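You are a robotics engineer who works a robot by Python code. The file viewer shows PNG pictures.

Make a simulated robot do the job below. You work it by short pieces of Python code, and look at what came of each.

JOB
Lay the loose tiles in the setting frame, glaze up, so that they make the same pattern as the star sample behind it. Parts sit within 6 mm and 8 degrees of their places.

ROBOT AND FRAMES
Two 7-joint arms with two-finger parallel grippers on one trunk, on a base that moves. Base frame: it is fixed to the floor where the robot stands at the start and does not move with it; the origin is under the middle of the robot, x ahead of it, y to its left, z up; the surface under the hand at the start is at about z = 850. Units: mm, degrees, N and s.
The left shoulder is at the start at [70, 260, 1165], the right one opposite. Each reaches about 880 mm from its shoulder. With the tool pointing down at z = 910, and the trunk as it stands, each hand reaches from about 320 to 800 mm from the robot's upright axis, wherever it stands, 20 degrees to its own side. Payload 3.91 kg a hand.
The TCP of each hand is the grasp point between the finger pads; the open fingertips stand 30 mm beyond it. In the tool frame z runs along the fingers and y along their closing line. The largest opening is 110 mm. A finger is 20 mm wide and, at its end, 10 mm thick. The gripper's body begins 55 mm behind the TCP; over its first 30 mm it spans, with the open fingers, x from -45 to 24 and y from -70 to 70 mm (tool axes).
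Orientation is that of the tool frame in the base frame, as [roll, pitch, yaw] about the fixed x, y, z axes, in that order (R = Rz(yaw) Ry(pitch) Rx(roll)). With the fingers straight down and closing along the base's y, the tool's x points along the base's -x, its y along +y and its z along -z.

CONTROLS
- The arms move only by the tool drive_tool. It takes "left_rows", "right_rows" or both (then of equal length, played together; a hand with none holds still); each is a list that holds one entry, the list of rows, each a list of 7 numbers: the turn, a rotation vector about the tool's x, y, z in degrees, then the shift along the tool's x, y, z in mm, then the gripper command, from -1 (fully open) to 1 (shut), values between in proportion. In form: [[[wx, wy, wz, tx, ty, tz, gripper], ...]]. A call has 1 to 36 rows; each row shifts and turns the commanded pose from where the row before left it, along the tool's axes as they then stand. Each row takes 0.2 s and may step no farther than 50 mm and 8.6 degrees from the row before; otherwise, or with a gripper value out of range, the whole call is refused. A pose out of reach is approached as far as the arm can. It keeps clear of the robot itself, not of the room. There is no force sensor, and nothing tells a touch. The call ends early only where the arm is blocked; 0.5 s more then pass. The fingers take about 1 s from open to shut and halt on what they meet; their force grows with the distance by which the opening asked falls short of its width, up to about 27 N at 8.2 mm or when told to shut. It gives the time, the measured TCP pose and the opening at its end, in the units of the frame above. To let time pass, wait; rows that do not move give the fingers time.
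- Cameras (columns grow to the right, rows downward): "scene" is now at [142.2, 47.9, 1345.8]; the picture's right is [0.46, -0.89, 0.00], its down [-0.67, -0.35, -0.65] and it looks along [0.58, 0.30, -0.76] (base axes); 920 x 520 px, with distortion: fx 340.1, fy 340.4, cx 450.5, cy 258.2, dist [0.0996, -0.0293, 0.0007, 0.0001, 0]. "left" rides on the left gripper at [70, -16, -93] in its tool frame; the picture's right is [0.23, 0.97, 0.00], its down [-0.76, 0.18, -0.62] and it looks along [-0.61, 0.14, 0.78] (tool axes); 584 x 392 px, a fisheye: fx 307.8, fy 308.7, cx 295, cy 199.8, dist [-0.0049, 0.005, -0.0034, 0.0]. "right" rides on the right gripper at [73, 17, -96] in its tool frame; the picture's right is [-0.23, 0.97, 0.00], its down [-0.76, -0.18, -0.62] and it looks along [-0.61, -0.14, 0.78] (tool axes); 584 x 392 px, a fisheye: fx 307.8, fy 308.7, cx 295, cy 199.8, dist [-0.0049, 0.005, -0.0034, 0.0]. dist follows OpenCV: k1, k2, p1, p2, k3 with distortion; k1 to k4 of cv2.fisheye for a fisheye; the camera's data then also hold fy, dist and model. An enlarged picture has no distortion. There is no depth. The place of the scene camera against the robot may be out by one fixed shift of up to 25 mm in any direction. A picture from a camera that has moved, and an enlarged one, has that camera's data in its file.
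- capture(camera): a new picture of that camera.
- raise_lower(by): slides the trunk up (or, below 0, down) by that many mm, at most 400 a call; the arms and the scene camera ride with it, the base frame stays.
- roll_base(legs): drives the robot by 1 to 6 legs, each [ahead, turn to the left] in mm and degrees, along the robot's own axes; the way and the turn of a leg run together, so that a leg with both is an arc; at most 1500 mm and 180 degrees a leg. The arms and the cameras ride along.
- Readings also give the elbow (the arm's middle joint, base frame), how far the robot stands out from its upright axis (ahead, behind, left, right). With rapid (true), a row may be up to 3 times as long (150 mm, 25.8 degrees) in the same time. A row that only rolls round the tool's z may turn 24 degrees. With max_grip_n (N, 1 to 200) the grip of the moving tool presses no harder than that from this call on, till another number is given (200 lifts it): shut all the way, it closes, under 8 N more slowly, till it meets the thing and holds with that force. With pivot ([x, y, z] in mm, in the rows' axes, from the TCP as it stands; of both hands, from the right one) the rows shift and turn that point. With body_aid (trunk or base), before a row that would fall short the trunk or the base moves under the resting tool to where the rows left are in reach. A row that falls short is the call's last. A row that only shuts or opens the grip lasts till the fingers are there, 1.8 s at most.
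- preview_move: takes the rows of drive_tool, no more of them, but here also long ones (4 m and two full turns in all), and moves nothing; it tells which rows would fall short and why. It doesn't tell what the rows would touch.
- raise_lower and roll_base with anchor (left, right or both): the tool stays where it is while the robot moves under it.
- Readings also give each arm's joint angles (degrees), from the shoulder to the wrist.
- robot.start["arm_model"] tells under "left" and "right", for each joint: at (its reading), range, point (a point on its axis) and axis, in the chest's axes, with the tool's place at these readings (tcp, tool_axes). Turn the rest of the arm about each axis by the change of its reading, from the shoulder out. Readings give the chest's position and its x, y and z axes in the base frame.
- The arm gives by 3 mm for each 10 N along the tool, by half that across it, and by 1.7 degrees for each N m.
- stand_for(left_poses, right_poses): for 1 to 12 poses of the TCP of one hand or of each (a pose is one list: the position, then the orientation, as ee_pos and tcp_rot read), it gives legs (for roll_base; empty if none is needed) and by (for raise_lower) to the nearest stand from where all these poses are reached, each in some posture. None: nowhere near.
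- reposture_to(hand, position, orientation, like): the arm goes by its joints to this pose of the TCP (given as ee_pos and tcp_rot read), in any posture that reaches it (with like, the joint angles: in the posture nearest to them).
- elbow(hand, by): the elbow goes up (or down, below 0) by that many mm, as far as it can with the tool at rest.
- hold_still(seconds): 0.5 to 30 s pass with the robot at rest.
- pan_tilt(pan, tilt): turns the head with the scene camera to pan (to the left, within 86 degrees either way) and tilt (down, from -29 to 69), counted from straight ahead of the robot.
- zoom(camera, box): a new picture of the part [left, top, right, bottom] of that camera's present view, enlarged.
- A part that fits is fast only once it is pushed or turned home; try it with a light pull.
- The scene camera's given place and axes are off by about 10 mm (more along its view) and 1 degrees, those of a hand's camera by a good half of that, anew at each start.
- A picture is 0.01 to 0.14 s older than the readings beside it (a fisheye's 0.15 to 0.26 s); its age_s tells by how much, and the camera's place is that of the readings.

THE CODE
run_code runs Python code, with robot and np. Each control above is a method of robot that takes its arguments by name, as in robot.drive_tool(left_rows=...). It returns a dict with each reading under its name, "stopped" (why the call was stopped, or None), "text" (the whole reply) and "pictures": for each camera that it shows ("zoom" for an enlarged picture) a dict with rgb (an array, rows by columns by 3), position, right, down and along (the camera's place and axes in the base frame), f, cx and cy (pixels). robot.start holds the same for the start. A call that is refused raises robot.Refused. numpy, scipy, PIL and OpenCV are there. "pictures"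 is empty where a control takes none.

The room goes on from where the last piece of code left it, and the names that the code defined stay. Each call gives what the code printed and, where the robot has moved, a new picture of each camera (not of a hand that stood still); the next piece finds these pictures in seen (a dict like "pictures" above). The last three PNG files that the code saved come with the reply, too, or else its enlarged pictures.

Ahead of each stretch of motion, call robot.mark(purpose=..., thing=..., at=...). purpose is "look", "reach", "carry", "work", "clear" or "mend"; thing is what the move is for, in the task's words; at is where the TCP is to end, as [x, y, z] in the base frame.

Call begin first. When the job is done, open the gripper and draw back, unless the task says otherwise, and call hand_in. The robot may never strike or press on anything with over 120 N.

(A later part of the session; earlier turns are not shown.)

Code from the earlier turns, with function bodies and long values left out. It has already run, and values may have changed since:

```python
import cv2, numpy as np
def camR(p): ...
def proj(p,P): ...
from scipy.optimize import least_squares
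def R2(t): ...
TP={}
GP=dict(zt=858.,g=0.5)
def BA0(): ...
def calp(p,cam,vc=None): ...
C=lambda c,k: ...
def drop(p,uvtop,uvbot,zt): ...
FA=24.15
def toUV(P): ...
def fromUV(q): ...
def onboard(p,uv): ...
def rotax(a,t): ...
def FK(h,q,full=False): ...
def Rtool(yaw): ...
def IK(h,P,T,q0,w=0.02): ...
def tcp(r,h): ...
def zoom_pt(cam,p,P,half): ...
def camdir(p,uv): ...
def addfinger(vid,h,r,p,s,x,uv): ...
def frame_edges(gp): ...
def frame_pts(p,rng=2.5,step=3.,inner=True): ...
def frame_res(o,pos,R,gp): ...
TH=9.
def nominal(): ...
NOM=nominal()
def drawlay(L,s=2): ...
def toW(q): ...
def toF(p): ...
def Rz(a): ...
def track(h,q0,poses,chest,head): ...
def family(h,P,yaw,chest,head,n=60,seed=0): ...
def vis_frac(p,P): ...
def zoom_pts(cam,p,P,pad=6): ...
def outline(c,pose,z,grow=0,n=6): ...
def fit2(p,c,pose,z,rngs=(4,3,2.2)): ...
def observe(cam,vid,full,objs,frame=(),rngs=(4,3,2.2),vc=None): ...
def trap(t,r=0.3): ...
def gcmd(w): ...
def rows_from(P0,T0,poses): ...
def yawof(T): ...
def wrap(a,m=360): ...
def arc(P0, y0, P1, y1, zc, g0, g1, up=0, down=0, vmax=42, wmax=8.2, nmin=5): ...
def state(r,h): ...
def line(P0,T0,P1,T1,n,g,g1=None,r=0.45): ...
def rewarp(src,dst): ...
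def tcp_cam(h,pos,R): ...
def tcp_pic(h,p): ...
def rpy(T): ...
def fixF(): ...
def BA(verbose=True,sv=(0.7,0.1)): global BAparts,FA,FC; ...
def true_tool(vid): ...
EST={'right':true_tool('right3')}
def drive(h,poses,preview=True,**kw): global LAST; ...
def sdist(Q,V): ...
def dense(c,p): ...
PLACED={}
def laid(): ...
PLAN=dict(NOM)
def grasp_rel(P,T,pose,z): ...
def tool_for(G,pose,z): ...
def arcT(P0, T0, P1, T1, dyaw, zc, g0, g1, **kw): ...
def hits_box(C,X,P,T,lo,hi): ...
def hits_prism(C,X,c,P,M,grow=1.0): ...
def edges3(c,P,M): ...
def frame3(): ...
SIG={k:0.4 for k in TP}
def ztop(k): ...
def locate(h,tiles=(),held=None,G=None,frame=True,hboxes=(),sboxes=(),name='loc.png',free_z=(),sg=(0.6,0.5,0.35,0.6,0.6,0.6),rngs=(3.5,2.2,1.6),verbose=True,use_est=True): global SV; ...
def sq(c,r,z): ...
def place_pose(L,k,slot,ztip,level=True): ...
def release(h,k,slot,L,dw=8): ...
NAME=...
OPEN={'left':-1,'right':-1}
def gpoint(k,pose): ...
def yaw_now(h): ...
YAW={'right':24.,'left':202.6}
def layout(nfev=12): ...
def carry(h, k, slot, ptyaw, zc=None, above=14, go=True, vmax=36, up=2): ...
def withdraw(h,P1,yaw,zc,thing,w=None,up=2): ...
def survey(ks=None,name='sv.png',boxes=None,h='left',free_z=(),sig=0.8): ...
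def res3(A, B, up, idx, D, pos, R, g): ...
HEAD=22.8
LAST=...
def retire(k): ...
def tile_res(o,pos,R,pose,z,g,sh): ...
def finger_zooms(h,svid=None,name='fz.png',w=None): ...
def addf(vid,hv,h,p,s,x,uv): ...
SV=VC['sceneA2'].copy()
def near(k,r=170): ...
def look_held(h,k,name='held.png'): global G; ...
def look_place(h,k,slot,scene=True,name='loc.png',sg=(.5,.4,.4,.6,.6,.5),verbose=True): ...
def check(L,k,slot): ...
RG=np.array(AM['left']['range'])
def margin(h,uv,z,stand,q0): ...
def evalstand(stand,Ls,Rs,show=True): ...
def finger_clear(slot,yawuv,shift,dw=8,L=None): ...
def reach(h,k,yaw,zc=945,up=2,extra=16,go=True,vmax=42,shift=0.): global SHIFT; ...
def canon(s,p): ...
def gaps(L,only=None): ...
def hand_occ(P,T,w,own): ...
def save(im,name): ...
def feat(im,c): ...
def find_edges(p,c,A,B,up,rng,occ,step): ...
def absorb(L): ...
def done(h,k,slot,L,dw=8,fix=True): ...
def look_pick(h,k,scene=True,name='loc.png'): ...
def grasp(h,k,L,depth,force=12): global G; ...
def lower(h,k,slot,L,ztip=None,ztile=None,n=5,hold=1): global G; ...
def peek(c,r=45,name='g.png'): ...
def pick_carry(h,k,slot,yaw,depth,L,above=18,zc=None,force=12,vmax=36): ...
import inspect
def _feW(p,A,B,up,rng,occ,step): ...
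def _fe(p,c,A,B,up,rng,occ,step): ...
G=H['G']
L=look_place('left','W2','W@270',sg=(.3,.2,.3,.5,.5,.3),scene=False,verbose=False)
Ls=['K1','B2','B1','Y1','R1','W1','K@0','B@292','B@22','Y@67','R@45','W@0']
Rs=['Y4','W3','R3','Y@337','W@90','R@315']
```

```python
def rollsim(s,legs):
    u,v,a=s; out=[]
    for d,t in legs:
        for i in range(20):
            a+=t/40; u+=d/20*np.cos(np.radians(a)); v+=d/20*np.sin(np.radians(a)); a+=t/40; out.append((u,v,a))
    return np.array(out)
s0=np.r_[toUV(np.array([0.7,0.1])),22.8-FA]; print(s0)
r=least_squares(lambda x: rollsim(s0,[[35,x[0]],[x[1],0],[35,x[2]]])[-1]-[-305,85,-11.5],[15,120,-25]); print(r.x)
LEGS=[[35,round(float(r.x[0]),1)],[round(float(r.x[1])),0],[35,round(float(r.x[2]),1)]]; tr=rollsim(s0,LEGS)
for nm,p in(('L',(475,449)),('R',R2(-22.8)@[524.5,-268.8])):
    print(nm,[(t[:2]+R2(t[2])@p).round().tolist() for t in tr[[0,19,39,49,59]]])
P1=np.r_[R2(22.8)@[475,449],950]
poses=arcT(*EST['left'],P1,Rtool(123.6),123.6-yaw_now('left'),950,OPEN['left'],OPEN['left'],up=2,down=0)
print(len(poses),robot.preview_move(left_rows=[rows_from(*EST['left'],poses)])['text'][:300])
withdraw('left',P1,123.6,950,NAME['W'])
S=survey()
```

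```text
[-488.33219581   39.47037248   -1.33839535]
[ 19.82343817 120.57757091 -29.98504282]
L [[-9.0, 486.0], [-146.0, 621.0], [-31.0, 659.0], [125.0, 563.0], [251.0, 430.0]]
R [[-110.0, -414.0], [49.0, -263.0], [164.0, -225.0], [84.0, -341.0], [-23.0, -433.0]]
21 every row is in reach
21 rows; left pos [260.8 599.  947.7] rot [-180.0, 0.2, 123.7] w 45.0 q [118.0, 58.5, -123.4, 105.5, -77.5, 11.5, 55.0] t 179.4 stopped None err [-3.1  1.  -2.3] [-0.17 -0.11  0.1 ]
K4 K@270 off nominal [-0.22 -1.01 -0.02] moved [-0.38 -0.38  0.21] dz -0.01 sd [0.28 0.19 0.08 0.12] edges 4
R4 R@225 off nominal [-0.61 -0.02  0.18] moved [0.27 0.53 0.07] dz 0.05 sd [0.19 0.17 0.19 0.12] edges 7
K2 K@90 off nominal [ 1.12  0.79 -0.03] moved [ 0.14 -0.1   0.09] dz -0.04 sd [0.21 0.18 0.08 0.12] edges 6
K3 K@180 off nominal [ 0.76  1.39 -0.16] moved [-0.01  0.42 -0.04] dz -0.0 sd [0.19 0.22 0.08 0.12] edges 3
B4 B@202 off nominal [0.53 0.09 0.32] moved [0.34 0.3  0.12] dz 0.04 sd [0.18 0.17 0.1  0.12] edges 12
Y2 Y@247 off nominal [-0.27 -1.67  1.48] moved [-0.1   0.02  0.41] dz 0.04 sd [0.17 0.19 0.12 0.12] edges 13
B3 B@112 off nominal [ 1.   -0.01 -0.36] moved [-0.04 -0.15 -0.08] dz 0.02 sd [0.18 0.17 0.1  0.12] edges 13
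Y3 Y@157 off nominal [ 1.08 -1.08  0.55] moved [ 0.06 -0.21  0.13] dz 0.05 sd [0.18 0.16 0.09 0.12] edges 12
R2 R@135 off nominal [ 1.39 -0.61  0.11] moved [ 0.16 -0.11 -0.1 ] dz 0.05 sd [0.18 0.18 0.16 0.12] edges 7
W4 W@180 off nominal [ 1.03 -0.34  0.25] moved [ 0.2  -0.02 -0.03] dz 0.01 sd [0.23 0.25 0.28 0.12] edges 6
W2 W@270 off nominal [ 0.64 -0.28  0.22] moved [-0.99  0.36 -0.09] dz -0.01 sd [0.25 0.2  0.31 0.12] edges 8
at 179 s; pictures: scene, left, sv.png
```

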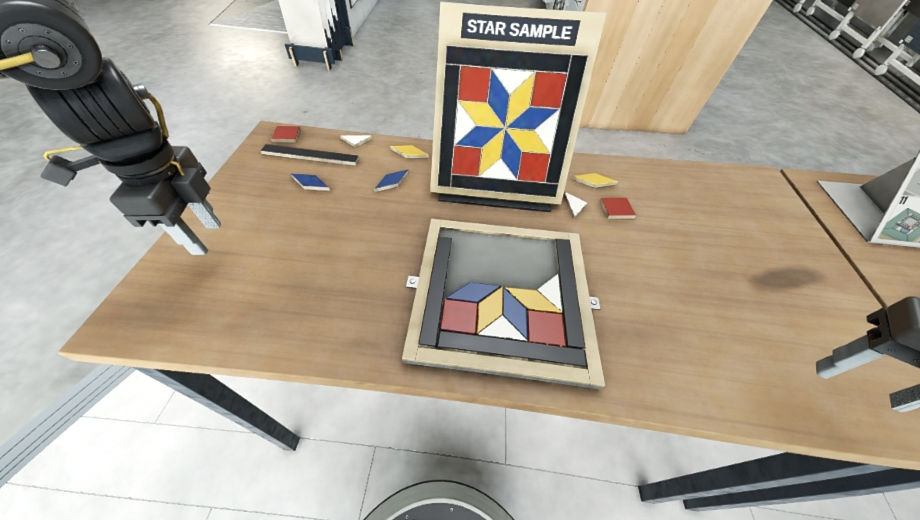

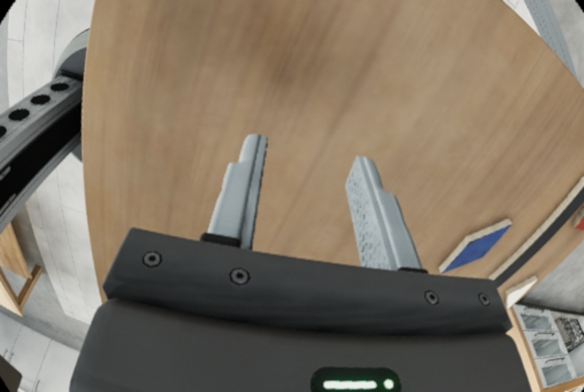

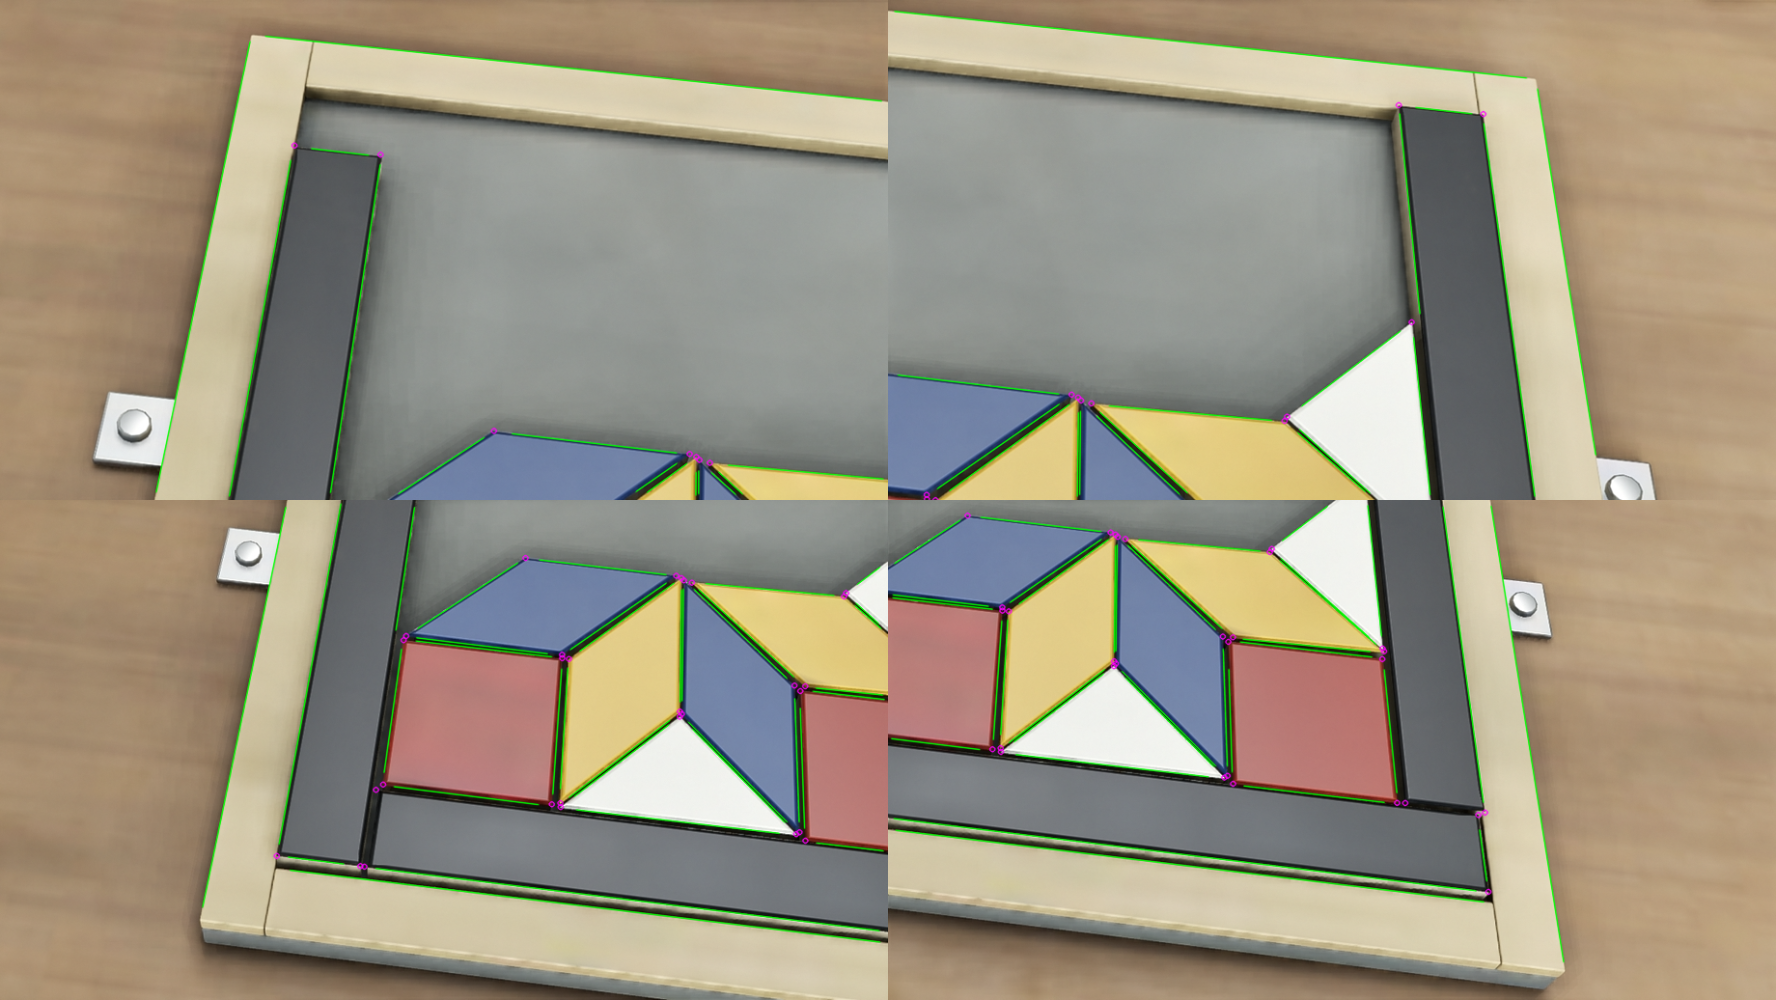

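```python
q=calp(seen['scene'],'scene',SV)
K=np.array([[340.1,0,450.5],[0,340.4,258.2],[0,0,1]]); D=np.array([0.0996,-0.0293,0.0007,0.0001,0])
for px in[(297,450),(642,497),(688,507),(465,481)]:
    n=cv2.undistortPoints(np.array([[px]],float),K,D)[0,0]; d=np.r_[n,1]@camR(q); print(px,toUV(q['position']+d*(0-q['position'][2])/d[2]).round())
b0=np.array(LAST['robot x, y, heading']); B0=dict(LAST)
robot.mark(purpose='reach',thing=NAME['K'],at=[float(x) for x in np.r_[fromUV(np.array([251.,430.])),950]])
r=robot.roll_base(legs=LEGS); LAST=r; print(r['text'])
if not r['stopped']:
    robot.mark(purpose='look',thing='setting frame',at=[float(x) for x in r['left_ee_pos']])
    r=robot.pan_tilt(pan=14,tilt=66); LAST=r
b=np.array(r['robot x, y, heading']); print(toUV(b[:2]),b[2]-FA)
```

```text
(297, 450) [-156.  563.]
(642, 497) [-147. -573.]
(688, 507) [-152. -709.]
(465, 481) [-182.   -9.]
time: 183.4
left_ee_pos: [510.6, 661.7, 946.9]
left_tcp_rot: [179.9, 0.2, 113.6]
left_width: 45.0
left_joint angles: [118.8, 58.4, -124.7, 105.9, -76.6, 11.5, 55.2]
left_elbow: [287.2, 730.5, 1257.3]
right_ee_pos: [617.4, -238.3, 954.6]
right_tcp_rot: [-179.9, 0.3, -10.3]
right_width: 62.0
right_joint angles: [127.7, 69.6, -127.3, 126.3, -81.4, 9.4, -13.8]
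right_elbow: [474.8, -429.7, 1248.9]
trunk travel left (down, up): [-675.0, 265.0]
robot x, y, heading: [149.5, 119.9, 12.3]
stands out: [532.0, 284.0, 650.0, 684.0]
chest position: [149.2, 117.4, 1168.7]
chest axes: [[0.9758, 0.2186, -0.0001], [-0.2186, 0.9758, -0.0004], [0.0, 0.0004, 1.0]]
head pan, tilt: [8.0, 52.0]
[-303.55195585   87.94451939] -11.73839535094991
at 185 s; pictures: scene, right, left
```

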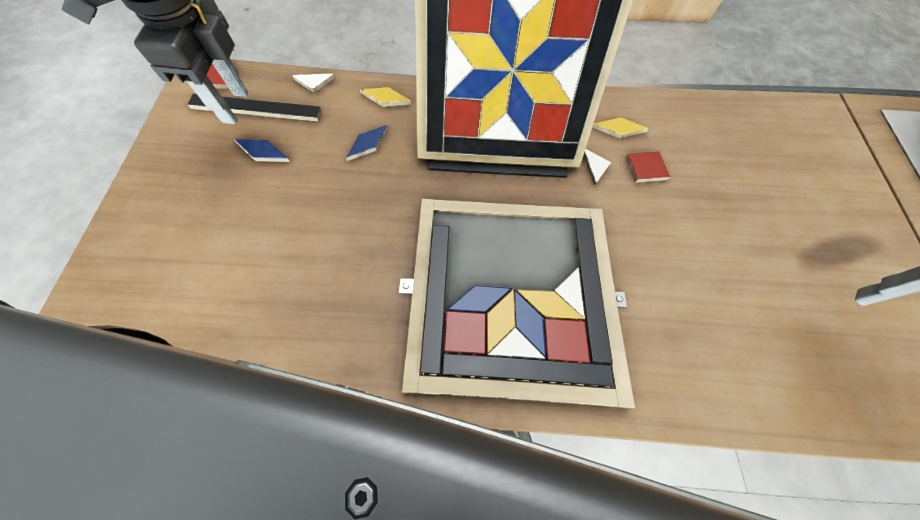

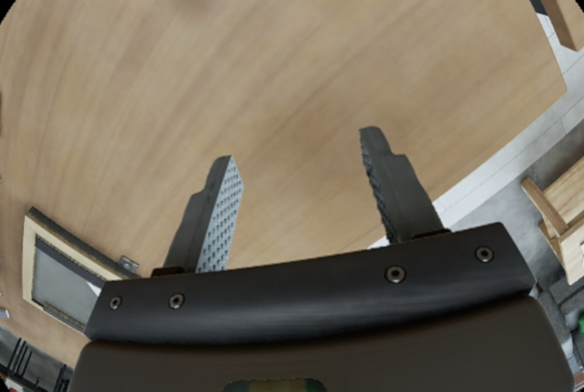

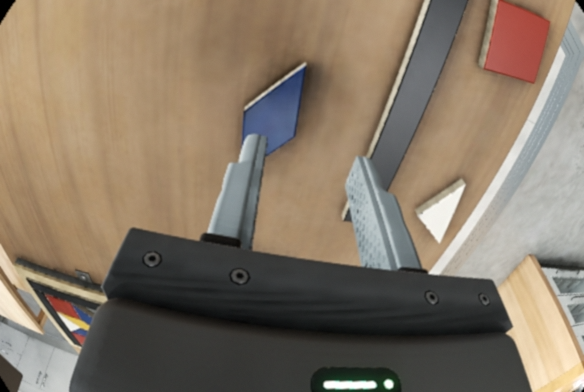

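```python
src=inspect.getsource(locate).replace("r.append((x[6:12]-SV0)/[1,1,1,.08,.08,.08])","r.append((x[6:12]-SV0)/SVS)")
src=src.replace("r.append(x[:6]/[.8,.8,.9,.1,.1,.1] if useh","r.append(x[:6]/HS if useh")
LOCSRC=src; exec(src); SVS=np.array([1,1,1,.08,.08,.08]); HS=np.array([.8,.8,.9,.1,.1,.1])
print({k:v for k,v in LAST.items() if k not in('pictures','text')})
b=np.array(LAST['robot x, y, heading']); HEAD=b[2]
for h in('left','right'):
    P,T=tcp(LAST,h); Pp,Tp=tcp_pic(h,robot.capture(camera=h)['pictures'][h]); print(h,P,Pp.round(1),rpy(T),rpy(Tp))
    EST[h]=((P+Pp)/2,T); YAW[h]=yawof(T)
pf=robot.capture(camera='scene')['pictures']['scene']; q=calp(pf,'scene',SV); print(q['position'],q['along'])
zp=zoom_pts('scene',q,sq((0,0),170,868),4); zq=dict(zp); zq.update({k:q[k] for k in('position','right','down','along')})
im=zp['rgb'].copy()
for k in PLACED.values():
    V=proj(zq,edges3(k[0],np.r_[TP[k][:2],ztop(k)],Rz(TP[k][2]))[0]); cv2.polylines(im,[np.round(V*16).astype(np.int32)],True,(0,255,0),1,cv2.LINE_AA,4)
save(im,'a.png')
```

```text
{'stopped': None, 'time': 184.6, 'left_ee_pos': [511.8, 659.3, 950.7], 'left_tcp_rot': [179.9, 0.2, 113.6], 'left_width': 45.0, 'left_joint angles': [119.1, 58.3, -124.5, 105.9, -77.0, 11.8, 55.2], 'left_elbow': [289.5, 734.4, 1256.2], 'right_ee_pos': [619.2, -238.8, 956.9], 'right_tcp_rot': [-179.9, 0.3, -10.3], 'right_width': 62.0, 'right_joint angles': [128.1, 69.6, -127.1, 126.3, -81.8, 9.8, -13.8], 'right_elbow': [478.3, -428.1, 1246.0], 'trunk travel left (down, up)': [-675.0, 265.0], 'robot x, y, heading': [149.5, 119.9, 12.4], 'stands out': [533.0, 284.0, 650.0, 684.0], 'chest position': [149.3, 117.0, 1168.7], 'chest axes': [[0.9756, 0.2193, -0.0002], [-0.2193, 0.9756, 0.0], [0.0002, 0.0, 1.0]], 'head pan, tilt': [14.1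, 66.0]}
left [511.8 659.3 950.7] [510.4 660.5 950.8] [179.9   0.2 113.6] [-179.98    0.18  113.31]
right [ 619.2 -238.8  956.9] [ 616.9 -239.4  957.4] [-179.9    0.3  -10.3] [-179.84    0.3   -10.25]
[ 269.20130166  183.05433522 1329.38496901] [ 0.3772587   0.15844732 -0.91245291]
at 185 s; pictures: a.png
```

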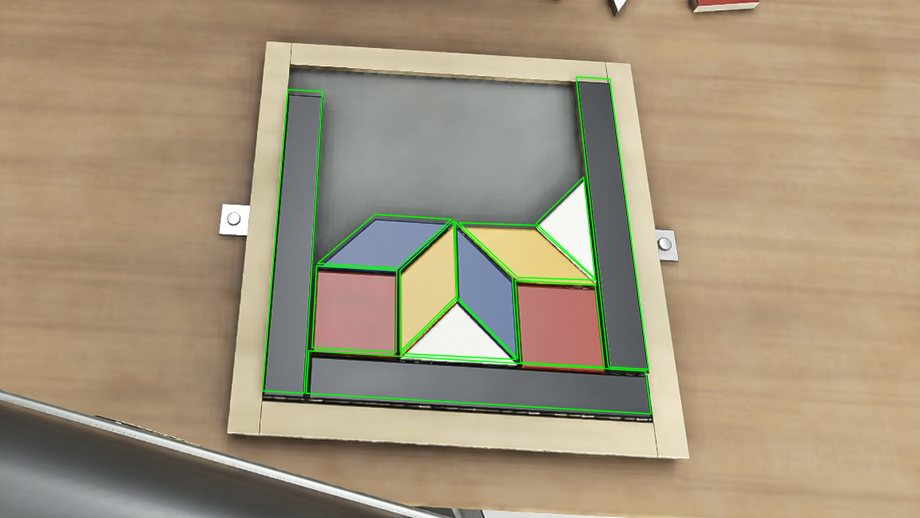

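```python
loose=['K1','B2','B1','Y1','R1','W1','Y4','W3','R3']
TPA={k:TP[k].copy() for k in TP}
SVS=np.array([4,4,4,.4,.4,.4]); SV_A=SV.copy()
SV=SV+np.r_[R2(FA)@[3,0],0,0,0,0]
for k in loose: SIG[k]=0.8
boxes=[sq((a,b),80,870) for a in(70,-70) for b in(70,-70)]
S=locate('left',tiles=list(PLACED.values()),sboxes=boxes,name=None,verbose=False,rngs=(4,2.5,1.6)); SV=S['x'][6:12].copy(); print(SV.round(2),S['sd'][6:12].round(2))
SVS=np.array([3,3,3,.3,.3,.3])
boxes2=boxes+[outline(k[0],TP[k],GP['zt'],18) for k in loose]
S=locate('left',tiles=list(PLACED.values())+loose,sboxes=boxes2,name='sv.png',rngs=(4,2.5,1.6)); print(S['x'][6:12].round(2),S['sd'][6:12].round(2))
```

```text
[ 2.02 -1.44  0.11 -0.29  0.27 -0.07] [0.73 0.81 0.51 0.09 0.1  0.04]
tool [511.09 659.89 950.75] [179.9   0.2 113.6] vs est [0. 0. 0.] [0. 0. 0.] sd [1.  1.  1.  0.3 0.3 0.3]
scene d [ 0.58  1.2   0.44  0.14 -0.08  0.01]
{'K4': ([0.03, 0.19, -0.02, -0.01], 0.16), 'R4': ([0.04, 0.07, 0.02, 0.05], 0.12), 'K2': ([-0.02, -0.18, -0.07, -0.05], 0.13), 'K3': ([0.04, 0.1, 0.06, -0.01], 0.15), 'B4': ([-0.09, -0.09, -0.06, 0.03], 0.11), 'Y2': ([-0.0, 0.12, -0.02, 0.05], 0.12), 'B3': ([-0.11, -0.0, 0.0, 0.02], 0.11), 'Y3': ([-0.01, -0.05, 0.01, 0.04], 0.12), 'R2': ([0.04, -0.11, 0.04, 0.05], 0.11), 'W4': ([0.0, -0.02, 0.03, 0.01], 0.16), 'W2': ([-0.04, 0.09, -0.02, -0.0], 0.16), 'K1': ([0.1, -0.47, -0.01, 0.01], 0.28), 'B2': ([-0.07, -0.84, -0.05, -0.02], 0.28), 'B1': ([-0.03, -0.7, 0.25, -0.01], 0.26), 'Y1': ([0.08, -0.19, -0.11, 0.01], 0.33), 'R1': ([0.12, 0.08, 0.04, 0.0], 0.7), 'W1': ([0.43, -0.32, 0.06, 0.0], 0.48), 'Y4': ([-0.42, 0.32, -0.03, -0.0], 0.37), 'W3': ([-0.56, 0.09, -0.05, -0.01], 0.37), 'R3': ([-0.65, 0.5, -0.01, -0.01], 0.29)}
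edges [('s', 'K2', 3, 0.82), ('s', 'B4', 2, 0.16), ('s', 'Y2', 2, 0.09), ('s', 'B3', 3, 0.12), ('s', 'Y3', 2, 0.1), ('s', 'F', 2, 0.71), ('s', 'K4', 3, 0.09), ('s', 'B4', 2, 0.18), ('s', 'Y2', 3, 0.16), ('s', 'B3', 3, 0.1), ('s', 'Y3', 2, 0.08), ('s', 'W2', 3, 0.22), ('s', 'F', 2, 0.78), ('s', 'R4', 3, 0.54), ('s', 'K2', 3, 0.6), ('s', 'K3', 1, 0.04), ('s', 'B4', 4, 0.34), ('s', 'Y2', 4, 0.42), ('s', 'B3', 4, 0.17), ('s', 'Y3', 4, 0.17), ('s', 'R2', 4, 0.55), ('s', 'W4', 3, 0.17), ('s', 'W2', 3, 0.2), ('s', 'F', 2, 0.92), ('s', 'K4', 1, 0.04), ('s', 'R4', 4, 0.6), ('s', 'K3', 2, 0.17), ('s', 'B4', 4, 0.34), ('s', 'Y2', 4, 0.48), ('s', 'B3', 4, 0.14), ('s', 'Y3', 4, 0.21), ('s', 'R2', 3, 0.6), ('s', 'W4', 3, 0.17), ('s', 'W2', 3, 0.16), ('s', 'F', 2, 0.9), ('s', 'K1', 4, 0.08), ('s', 'B2', 3, 0.19), ('s', 'R1', 1, 0.05), ('s', 'W1', 2, 0.12), ('s', 'B2', 4, 0.24), ('s', 'B1', 4, 0.07), ('s', 'Y1', 4, 0.22), ('s', 'R1', 1, 0.04), ('s', 'W1', 2, 0.17), ('s', 'Y4', 4, 0.23), ('s', 'W3', 3, 0.29), ('s', 'R3', 3, 0.09), ('s', 'W3', 1, 0.09), ('s', 'R3', 4, 0.07)]
[ 2.6  -0.23  0.55 -0.16  0.19 -0.06] [0.39 0.3  0.37 0.03 0.05 0.03]
at 185 s; pictures: sv.png
```

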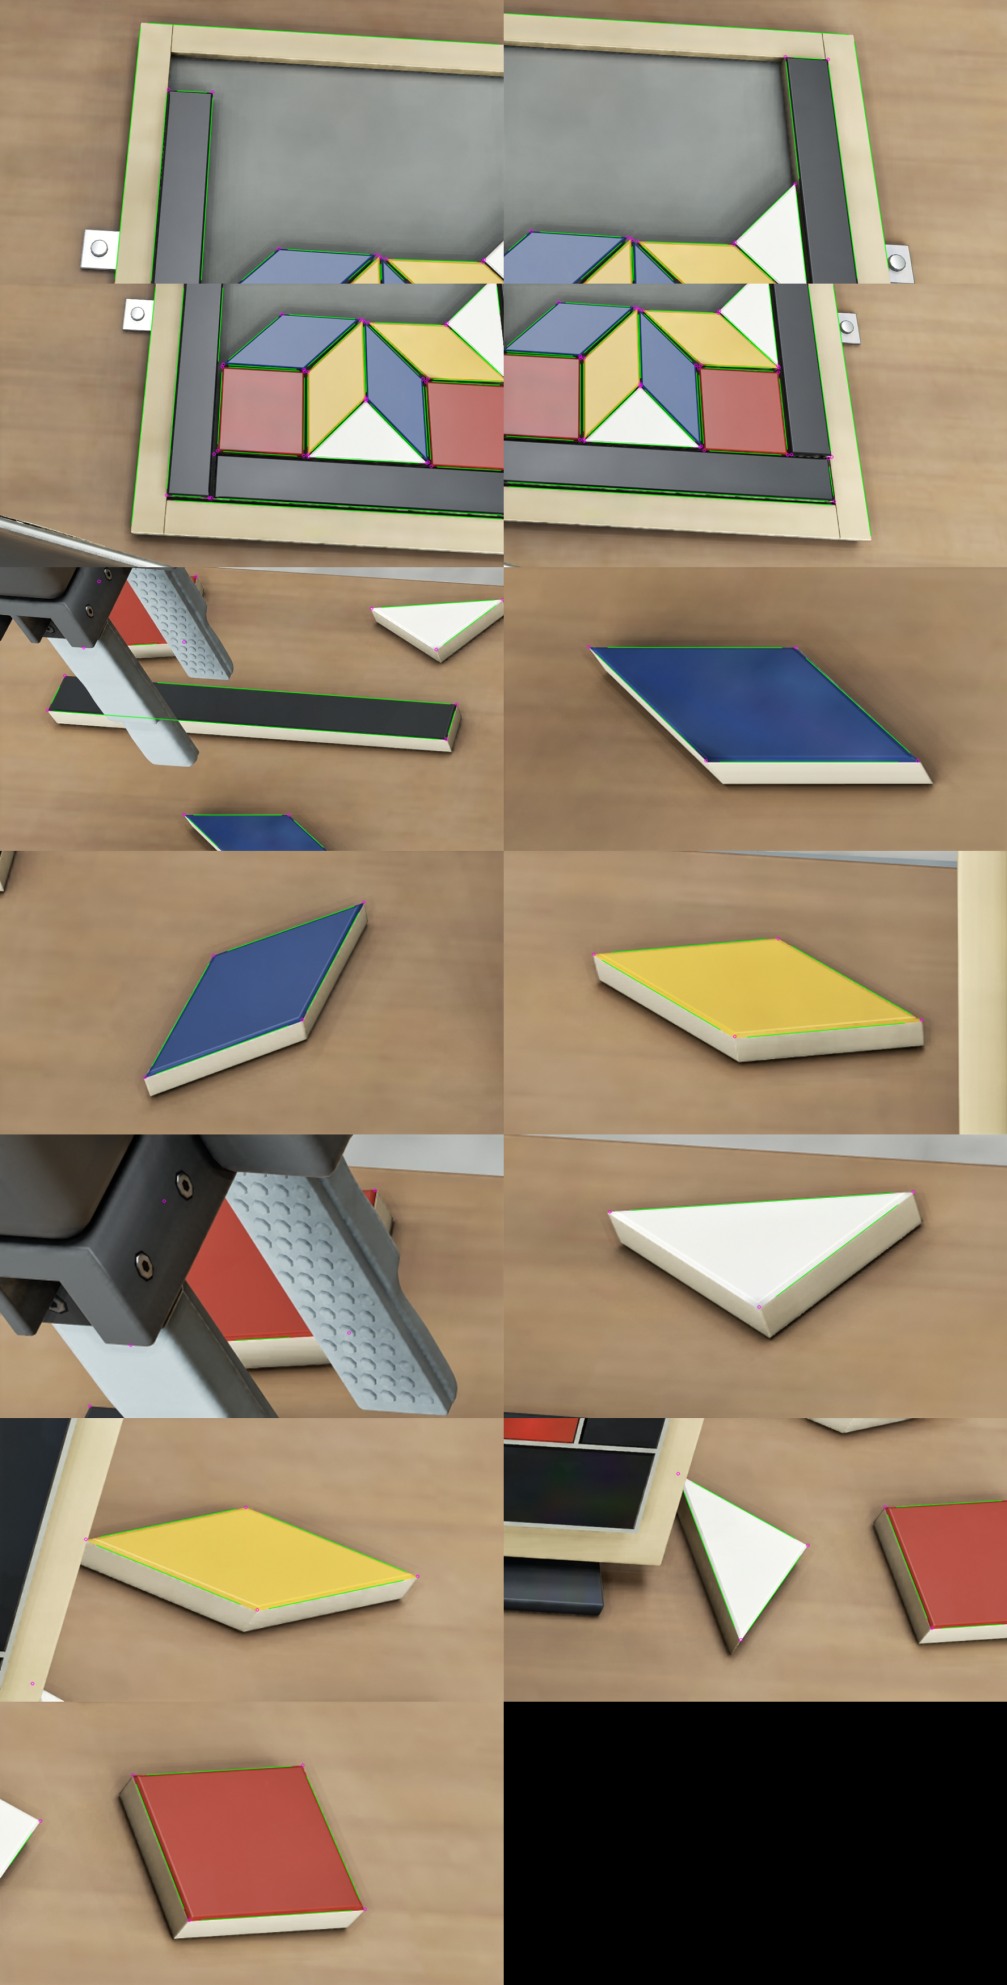

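```python
SV=S['x'][6:12].copy(); SVS=np.array([1,1,1,.08,.08,.08])
for k in loose:
    p,dz,sd=S['tiles'][k]
    if sd[:2].max()<0.5: TP[k]=p
    SIG[k]=0.4
HS=np.array([2,2,2,.2,.2,.2])
L=locate('left',tiles=['B2','K1','R1','W1'],frame=False,hboxes=[outline(k[0],TP[k],GP['zt'],10) for k in('B2','R1','W1')]+[outline('K',TP['K1'],GP['zt'],10)],rngs=(5,3,1.6))
HS=np.array([.8,.8,.9,.1,.1,.1])
EST['left']=(L['P'],L['T']); layout()
print({s:(PLAN[s]-NOM[s]).round(1).tolist() for s in NOM if s not in PLACED}); print(toW(PLAN['K@0']),TP['K1'])
poses=reach('left','K1',TP['K1'][2],zc=945,up=0,extra=16,go=False); print(len(poses),[p[0].round().tolist() for p in poses]); print(robot.preview_move(left_rows=[rows_from(*EST['left'],poses)])['text'][:300])
```

```text
tool [512.8  660.05 950.79] [179.97   0.24 113.36] vs est [1.71 0.16 0.04] [-0.06  0.04 -0.24] sd [0.32 0.33 0.32 0.1  0.11 0.09]
{'B2': ([0.14, 0.47, -0.07, -0.01], 0.28), 'K1': ([-0.12, 0.03, 0.1, -0.02], 0.24), 'R1': ([-0.07, -0.25, 0.04, 0.03], 0.28), 'W1': ([-0.05, -0.23, -0.04, 0.0], 0.33)}
edges [('l', 'B2', 4, 0.13), ('l', 'K1', 2, 0.06), ('l', 'R1', 4, 0.13), ('l', 'W1', 2, 0.04), ('l', 'B2', 2, 0.06), ('l', 'K1', 2, 0.17), ('l', 'R1', 2, 0.08), ('l', 'W1', 2, 0.08)]
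{'B@22': [0.4, 0.1, 0.2], 'Y@67': [0.8, 0.6, 0.1], 'B@292': [-0.1, 0.4, 0.5], 'Y@337': [0.5, -0.3, -0.0], 'R@45': [0.6, 0.4, 0.0], 'W@0': [0.5, -0.1, -0.0], 'K@0': [0.5, -0.8, -0.1], 'W@90': [0.6, 0.8, -0.1], 'R@315': [0.2, -0.7, 0.1]}
[557.49545019 220.85908108 114.03014547] [568.30610545 706.56615926 113.38797178]
6 [[521.0, 667.0, 949.0], [541.0, 683.0, 945.0], [560.0, 700.0, 943.0], [568.0, 707.0, 922.0], [568.0, 707.0, 911.0], [568.0, 707.0, 911.0]]
every row is in reach
at 185 s; pictures: scene, loc.png
```

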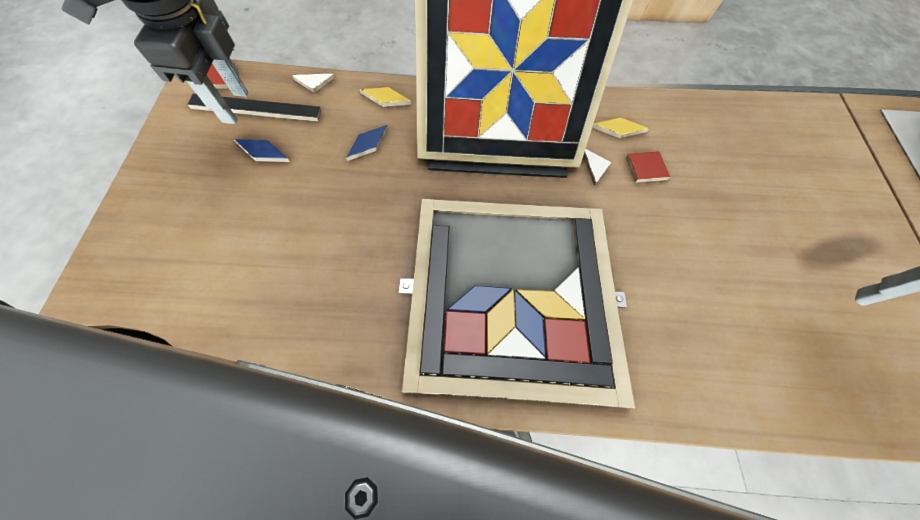

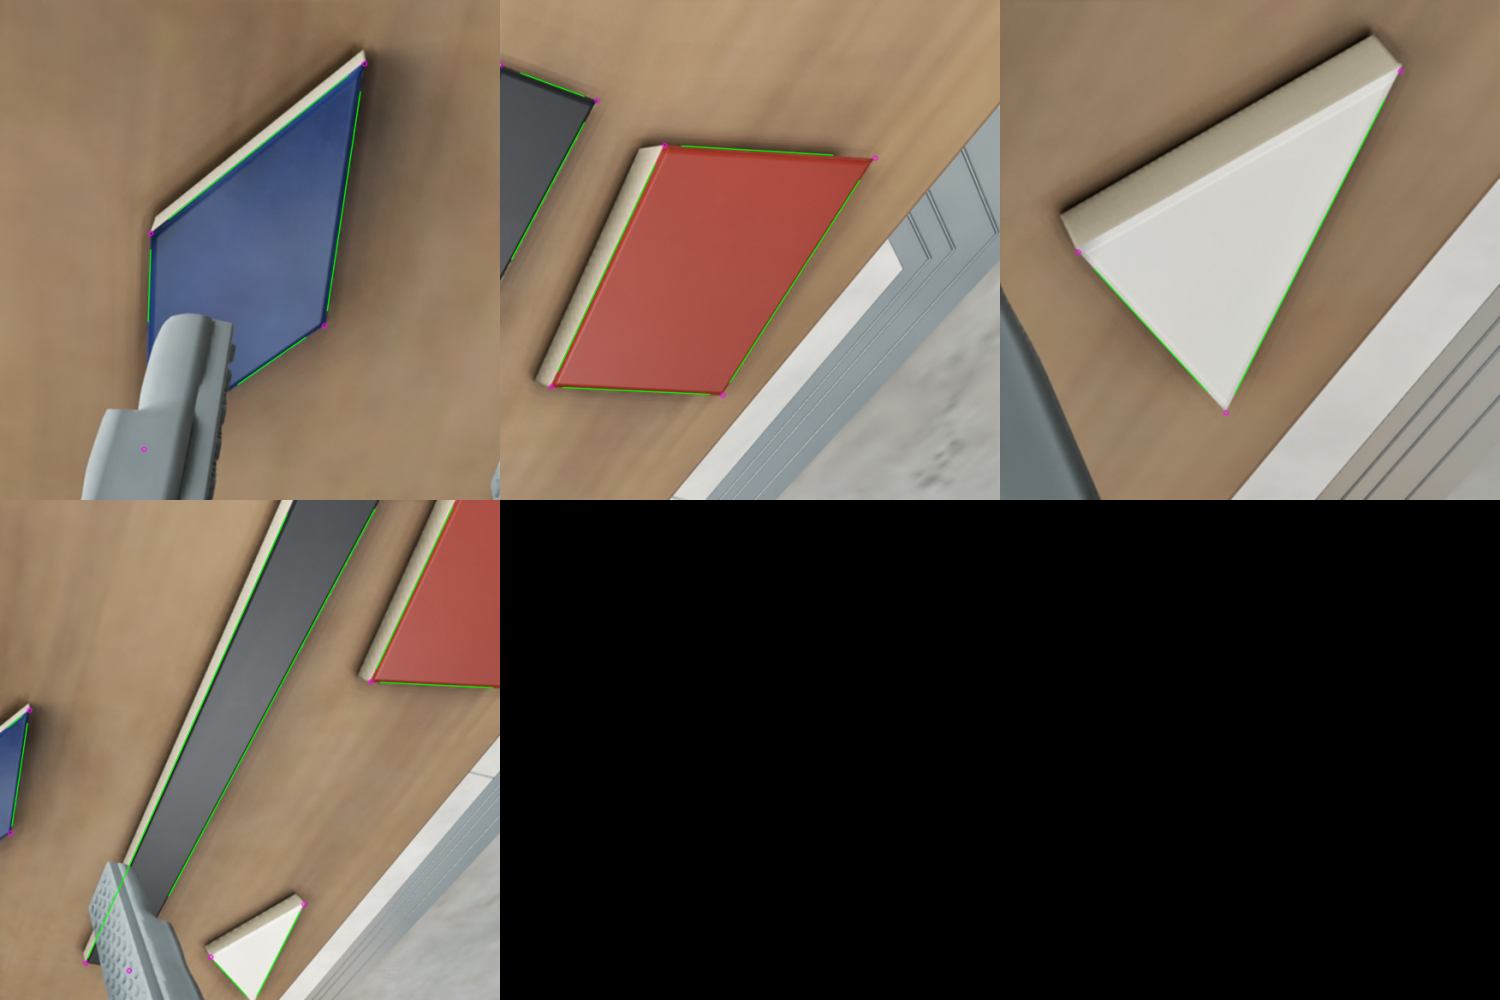

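```python
VIA=None
def arc(P0,y0,P1,y1,zc,g0,g1,up=0,down=0,vmax=42,wmax=8.2,nmin=5):
    P0=np.array(P0,float);P1=np.array(P1,float)
    t=np.linspace(0,1,200)[:,None]; Cp=(P0[:2]+P1[:2])/2 if VIA is None else fromUV(np.array(VIA,float))
    Bz=(1-t)**2*P0[:2]+2*t*(1-t)*Cp+t**2*P1[:2]; al=np.r_[0,np.cumsum(np.linalg.norm(np.diff(Bz,axis=0),axis=1)+1e-9)]; al/=al[-1]
    for N in range(max(nmin,up+down+2),80):
        n=np.arange(N+1); s=trap((n-up)/(N-up-down),0.3); sy=trap((n-up)/(N-up-down),0.2)
        if zc is None: zz=P0[2]+(P1[2]-P0[2])*trap(n/N,0.4)
        else:
            nu=min(up+3.,N/2); nd=min(down+4.,N/2)
            zz=zc+(P0[2]-zc)*(1-trap(n/nu,0.4))+(P1[2]-zc)*trap((n-(N-nd))/nd,0.45)
        Q=np.c_[np.interp(s,al,Bz[:,0]),np.interp(s,al,Bz[:,1]),zz]; Y=y0+(y1-y0)*sy
        if np.linalg.norm(np.diff(Q,axis=0),axis=1).max()<=vmax and np.abs(np.diff(Y)).max()<=wmax: break
    G_=g0+(g1-g0)*np.clip(s*2,0,1)
    return [(Q[i],Rtool(Y[i]),G_[i]) for i in range(1,N+1)]
# the board's corners, from the two stands
pf=robot.capture(camera='scene')['pictures']['scene']; q=calp(pf,'scene',SV)
for uvz in [(222,164,865),(222,-121,865),(380,164,1140),(380,-121,1140),(300,164,1001),(300,-121,1001)]:
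    print(uvz,proj(q,np.r_[fromUV(np.array(uvz[:2],float)),uvz[2]][None]).round())
print({h:np.round(FK(h,LAST[h+'_joint angles'],True)[2]).tolist() for h in('left','right')},FK('left',LAST['left_joint angles'])[0])
reach('left','K1',TP['K1'][2],zc=None,up=0,extra=16)
L=look_pick('left','K1')
```

```text
(222, 164, 865) [[414. 160.]]
(222, -121, 865) [[582. 169.]]
(380, 164, 1140) [[ 409. -131.]]
(380, -121, 1140) [[ 670. -116.]]
(300, 164, 1001) [[412.  48.]]
(300, -121, 1001) [[616.  59.]]
{'left': [[70.0, 188.0, -4.0], [70.0, 260.0, -4.0], [122.0, 357.0, 25.0], [271.0, 568.0, 88.0], [461.0, 439.0, 44.0], [472.0, 451.0, -32.0], [472.0, 450.0, -87.0]], 'right': [[70.0, -188.0, -4.0], [70.0, -260.0, -4.0], [101.0, -367.0, 20.0], [203.0, -607.0, 77.0], [370.0, -444.0, 50.0], [380.0, -452.0, -27.0], [380.0, -451.0, -82.0]]} [ 472.55919897  450.12265152 -222.01279078]
6 rows; left pos [567.8 706.6 911.9] rot [179.8, 0.2, 113.6] w 42.1 q [110.4, 51.8, -125.9, 84.9, -71.4, 14.2, 42.4] t 186.9 stopped None err [-0.5  0.   0.4] [-0.1  -0.26  0.21]
tool [568.27 706.31 910.81] [179.95   0.22 113.38] vs est [-0.03 -0.25 -0.66] [-0.18 -0.13 -0.01] sd [0.26 0.29 0.21 0.08 0.09 0.08]
{'K1': ([-0.11, -0.05, 0.09, -0.0], 0.47), 'B2': ([0.07, 0.35, 0.1, -0.0], 0.31), 'R1': ([-0.09, -0.27, 0.02, 0.04], 0.29)}
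edges [('l', 'K1', 2, 0.05), ('l', 'K1', 2, 0.08), ('l', 'B2', 4, 0.08), ('l', 'R1', 4, 0.13)]
z: fit 910.8 reading 911.9 picture 912.7 joints 911.1
at 187 s; pictures: scene, left, loc.png
```

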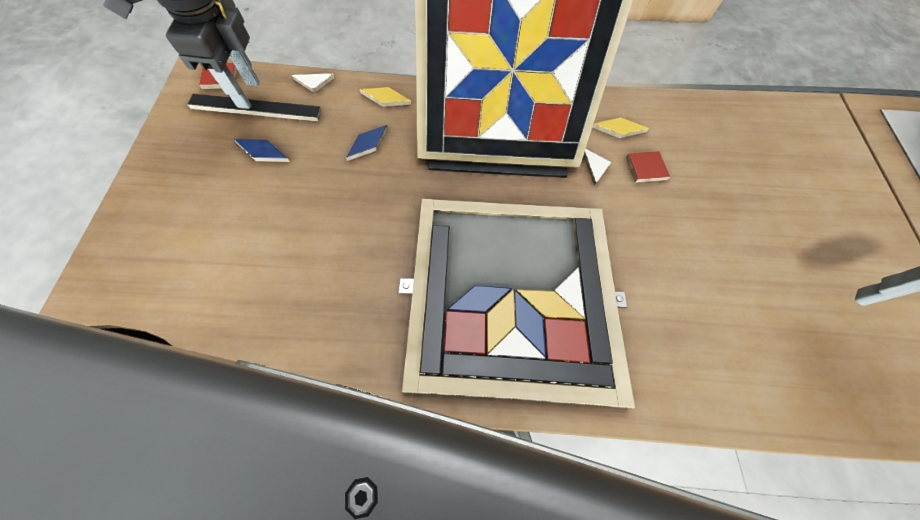

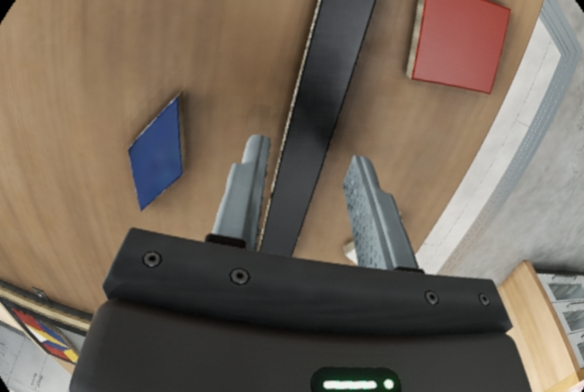

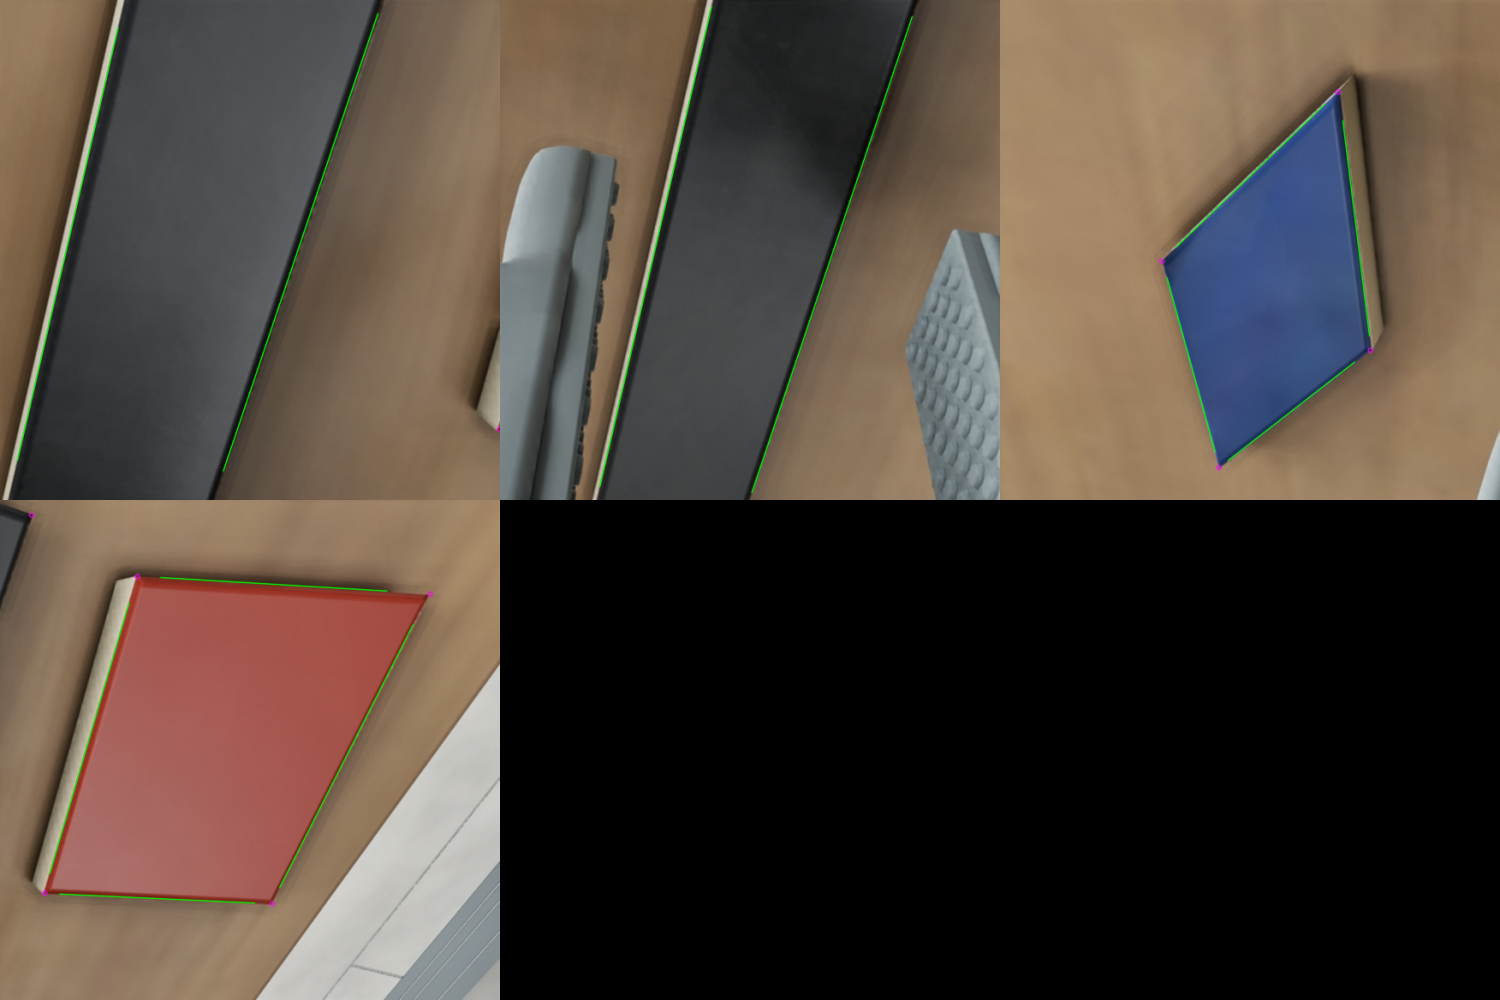

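```python
BP=np.array([(211,850),(430,850),(430,1148),(382,1148)],float)
def dboard(X):
    uv=toUV(X); dv=np.maximum(np.maximum(-121-uv[:,1],uv[:,1]-164),0); Q=np.c_[uv[:,0],X[:,2]]; ds=[]; ins=np.ones(len(X),bool)
    for a,b in zip(BP,np.roll(BP,-1,0)):
        d=b-a; t=np.clip((Q-a)@d/(d@d),0,1); ds.append(np.linalg.norm(Q-a-t[:,None]*d,axis=1)); ins&=(d[0]*(Q-a)[:,1]-d[1]*(Q-a)[:,0])>=0
    return np.hypot(dv,np.where(ins,0,np.min(ds,0)))
def boxpts(lo,hi,st=12):
    g=[np.linspace(a,b,max(2,int((b-a)/st)+2)) for a,b in zip(lo,hi)]; return np.stack(np.meshgrid(*g),-1).reshape(-1,3)
def chest():
    return np.array(LAST['chest position']),np.array(LAST['chest axes']).T
def clearance(h,poses,held=None,Gh=None,w=60,show=True):
    cy=-16 if h=='left' else 17
    parts={'fingers':boxpts([-10,-w/2-18,-55],[10,w/2+18,30]),'body':np.r_[boxpts([-26,-72,-100],[26,72,-53]),boxpts([-46,-22,-95],[0,22,-53])],'camera':boxpts([30,cy-25,-140],[100,cy+25,-75])}
    c,Rc=chest(); q=np.array(LAST[h+'_joint angles']); out={}; mm=[]
    for i,(P,T,g) in enumerate(poses):
        d={n:dboard(P+X@T.T).min() for n,X in parts.items()}
        if held:
            V=edges3(held[0],P+T@Gh['o'],T@Gh['M'])[0]; V=np.concatenate([V+(np.roll(V,-1,0)-V)*t for t in np.linspace(0,1,12)]); d['tile']=dboard(np.r_[V,V-[0,0,9]]).min()
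        q,e=IK(h,Rc.T@(P-c-[0,0,2.9]),Rc.T@T,q); pts=FK(h,q,True)[2]@Rc.T+c
        def seg(a,b): return a+(b-a)*np.linspace(0,1,12)[:,None]
        d['wrist']=min(dboard(seg(P-100*T[:,2],pts[5])).min()-45,dboard(seg(pts[5],pts[4])).min()-55); d['forearm']=dboard(seg(pts[3],pts[4])).min()-60
        for n,v in d.items():
            if n not in out or v<out[n][0]: out[n]=(round(float(v)),i)
        mm.append(np.minimum(q-RG[:,0],RG[:,1]-q).min())
    if show: print('clearance to the board',out,'joint margin',round(min(mm)),'q end',q.round())
    return min(v[0] for v in out.values())
Gsave=G; P1=np.r_[gpoint('K1',TP['K1']),GP['zt']+26]; T1=Rtool(TP['K1'][2]); G=grasp_rel(P1,T1,TP['K1'],GP['zt']); E0=EST['left']; EST['left']=(P1,T1)
for VIA in(None,(150,380),(110,400)):
    poses=carry('left','K1','K@0',114,zc=930,above=18,go=False); print(VIA,len(poses)); clearance('left',poses,'K1',G,w=26)
VIA=None; EST['left']=E0; G=Gsave
```

```text
None 24
clearance to the board {'fingers': (21, 13), 'body': (18, 12), 'camera': (99, 13), 'tile': (0, 10), 'wrist': (61, 12), 'forearm': (131, 11)} joint margin 10 q end [ 104.    1. -106.  110.  -71.    8.  120.]
(150, 380) 25
clearance to the board {'fingers': (61, 14), 'body': (63, 13), 'camera': (140, 15), 'tile': (48, 11), 'wrist': (108, 13), 'forearm': (179, 13)} joint margin 9 q end [ 106.    1. -108.  110.  -68.    9.  120.]
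(110, 400) 25
clearance to the board {'fingers': (75, 14), 'body': (80, 13), 'camera': (149, 23), 'tile': (66, 11), 'wrist': (122, 14), 'forearm': (187, 24)} joint margin 9 q end [ 106.    0. -109.  110.  -67.    9.  120.]
at 187 s; pictures: none, as the robot has not moved
```

```python
VIA=(130,390)
try: L=pick_carry('left','K1','K@0',114,4.0,L,above=18,zc=930)
finally: VIA=None
```

```text
8 rows; left pos [566.7 706.7 885.7] rot [179.9, -0.3, 113.6] w 26.3 q [107.1, 51.5, -125.7, 84.4, -69.1, 12.3, 42.7] t 189.6 stopped None err [-1.5  0.2  0.2] [0.31 0.03 0.12]
width 26.3 expected 26.0 joints z 886.0
held d [-0.01 -0.23  0.68  0.1  -0.25 -0.11] depth 3.32 edges 3
25 rows; left pos [559.2 220.8 912.8] rot [179.9, -0.7, 114.1] w 26.3 q [105.9, -0.2, -108.7, 109.4, -67.8, 9.1, 120.1] t 194.9 stopped None err [ 1.5 -0.  -3.1] [0.41 0.18 0.18]
tool [558.48 219.7  914.13] [179.71  -0.46 114.02] vs est [ 0.77 -1.13 -1.82] [ 0.26 -0.09  0.1 ] sd [0.12 0.13 0.16 0.05 0.06 0.04]
scene d [-0.15  0.17  1.42 -0.01 -0.02  0.06]
held d [ 1.35  0.1   0.23 -0.42  0.48 -0.06] sd [0.17 0.07 0.23 0.3  0.17 0.07] uv [110.49  13.33] ang 90.06 bottom above floor 15.97 tilt [-0.61 -0.68] depth 3.09
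{'K4': ([0.33, -0.06, -0.05, 0.06], 0.15), 'R4': ([0.13, -0.09, 0.01, -0.07], 0.12), 'K2': ([-0.22, 0.13, -0.06, -0.05], 0.11), 'K3': ([-0.04, -0.1, 0.02, -0.08], 0.15), 'B4': ([0.07, -0.12, 0.04, 0.08], 0.11), 'Y2': ([-0.14, 0.1, -0.17, 0.03], 0.15), 'B3': ([-0.1, 0.15, -0.13, 0.08], 0.12), 'Y3': ([-0.2, -0.08, -0.08, 0.04], 0.11), 'R2': ([-0.24, 0.13, -0.07, 0.07], 0.11), 'W4': ([-0.04, -0.02, 0.02, 0.01], 0.15), 'W2': ([0.0, 0.0, 0.0, 0.0], 0.25)}
edges [('l', 'K1', 2, 0.07), ('l', 'F', 1, 0.19), ('l', 'K2', 1, 0.04), ('l', 'K1', 2, 0.07), ('l', 'F', 1, 0.25), ('l', 'B4', 2, 0.1), ('l', 'Y2', 2, 0.08), ('l', 'B3', 3, 0.17), ('l', 'Y3', 2, 0.12), ('l', 'R4', 3, 0.26), ('l', 'K3', 1, 0.07), ('l', 'B4', 4, 0.38), ('l', 'Y2', 3, 0.37), ('l', 'B3', 4, 0.15), ('l', 'Y3', 4, 0.3), ('l', 'R2', 3, 0.25), ('l', 'W4', 3, 0.21), ('l', 'F', 1, 0.32), ('s', 'K2', 2, 0.12), ('s', 'K3', 1, 0.05), ('s', 'B4', 1, 0.03), ('s', 'B3', 1, 0.01), ('s', 'Y3', 3, 0.15), ('s', 'R2', 4, 0.33), ('s', 'W4', 2, 0.22), ('s', 'F', 2, 0.39), ('s', 'K2', 3, 0.49), ('s', 'K1', 3, 0.3), ('s', 'F', 2, 0.33), ('s', 'K4', 1, 0.02), ('s', 'R4', 4, 0.51), ('s', 'K3', 2, 0.08), ('s', 'B4', 3, 0.56), ('s', 'Y3', 2, 0.05), ('s', 'W4', 3, 0.23), ('s', 'F', 2, 0.63), ('s', 'K4', 3, 0.13), ('s', 'K1', 3, 0.1), ('s', 'F', 2, 0.32), ('s', 'K4', 3, 0.05), ('s', 'K1', 3, 0.08), ('s', 'F', 2, 0.28), ('s', 'K2', 2, 0.07), ('s', 'K1', 2, 0.03), ('s', 'F', 2, 0.32)]
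off plan [0.43 0.1  0.16] gaps {'K@90': 1.8, 'K@270': 2.6, 'rim': 0.9} tip over tile tops 12.87 underside 15.97
at 195 s; pictures: scene, left, loc.png
```

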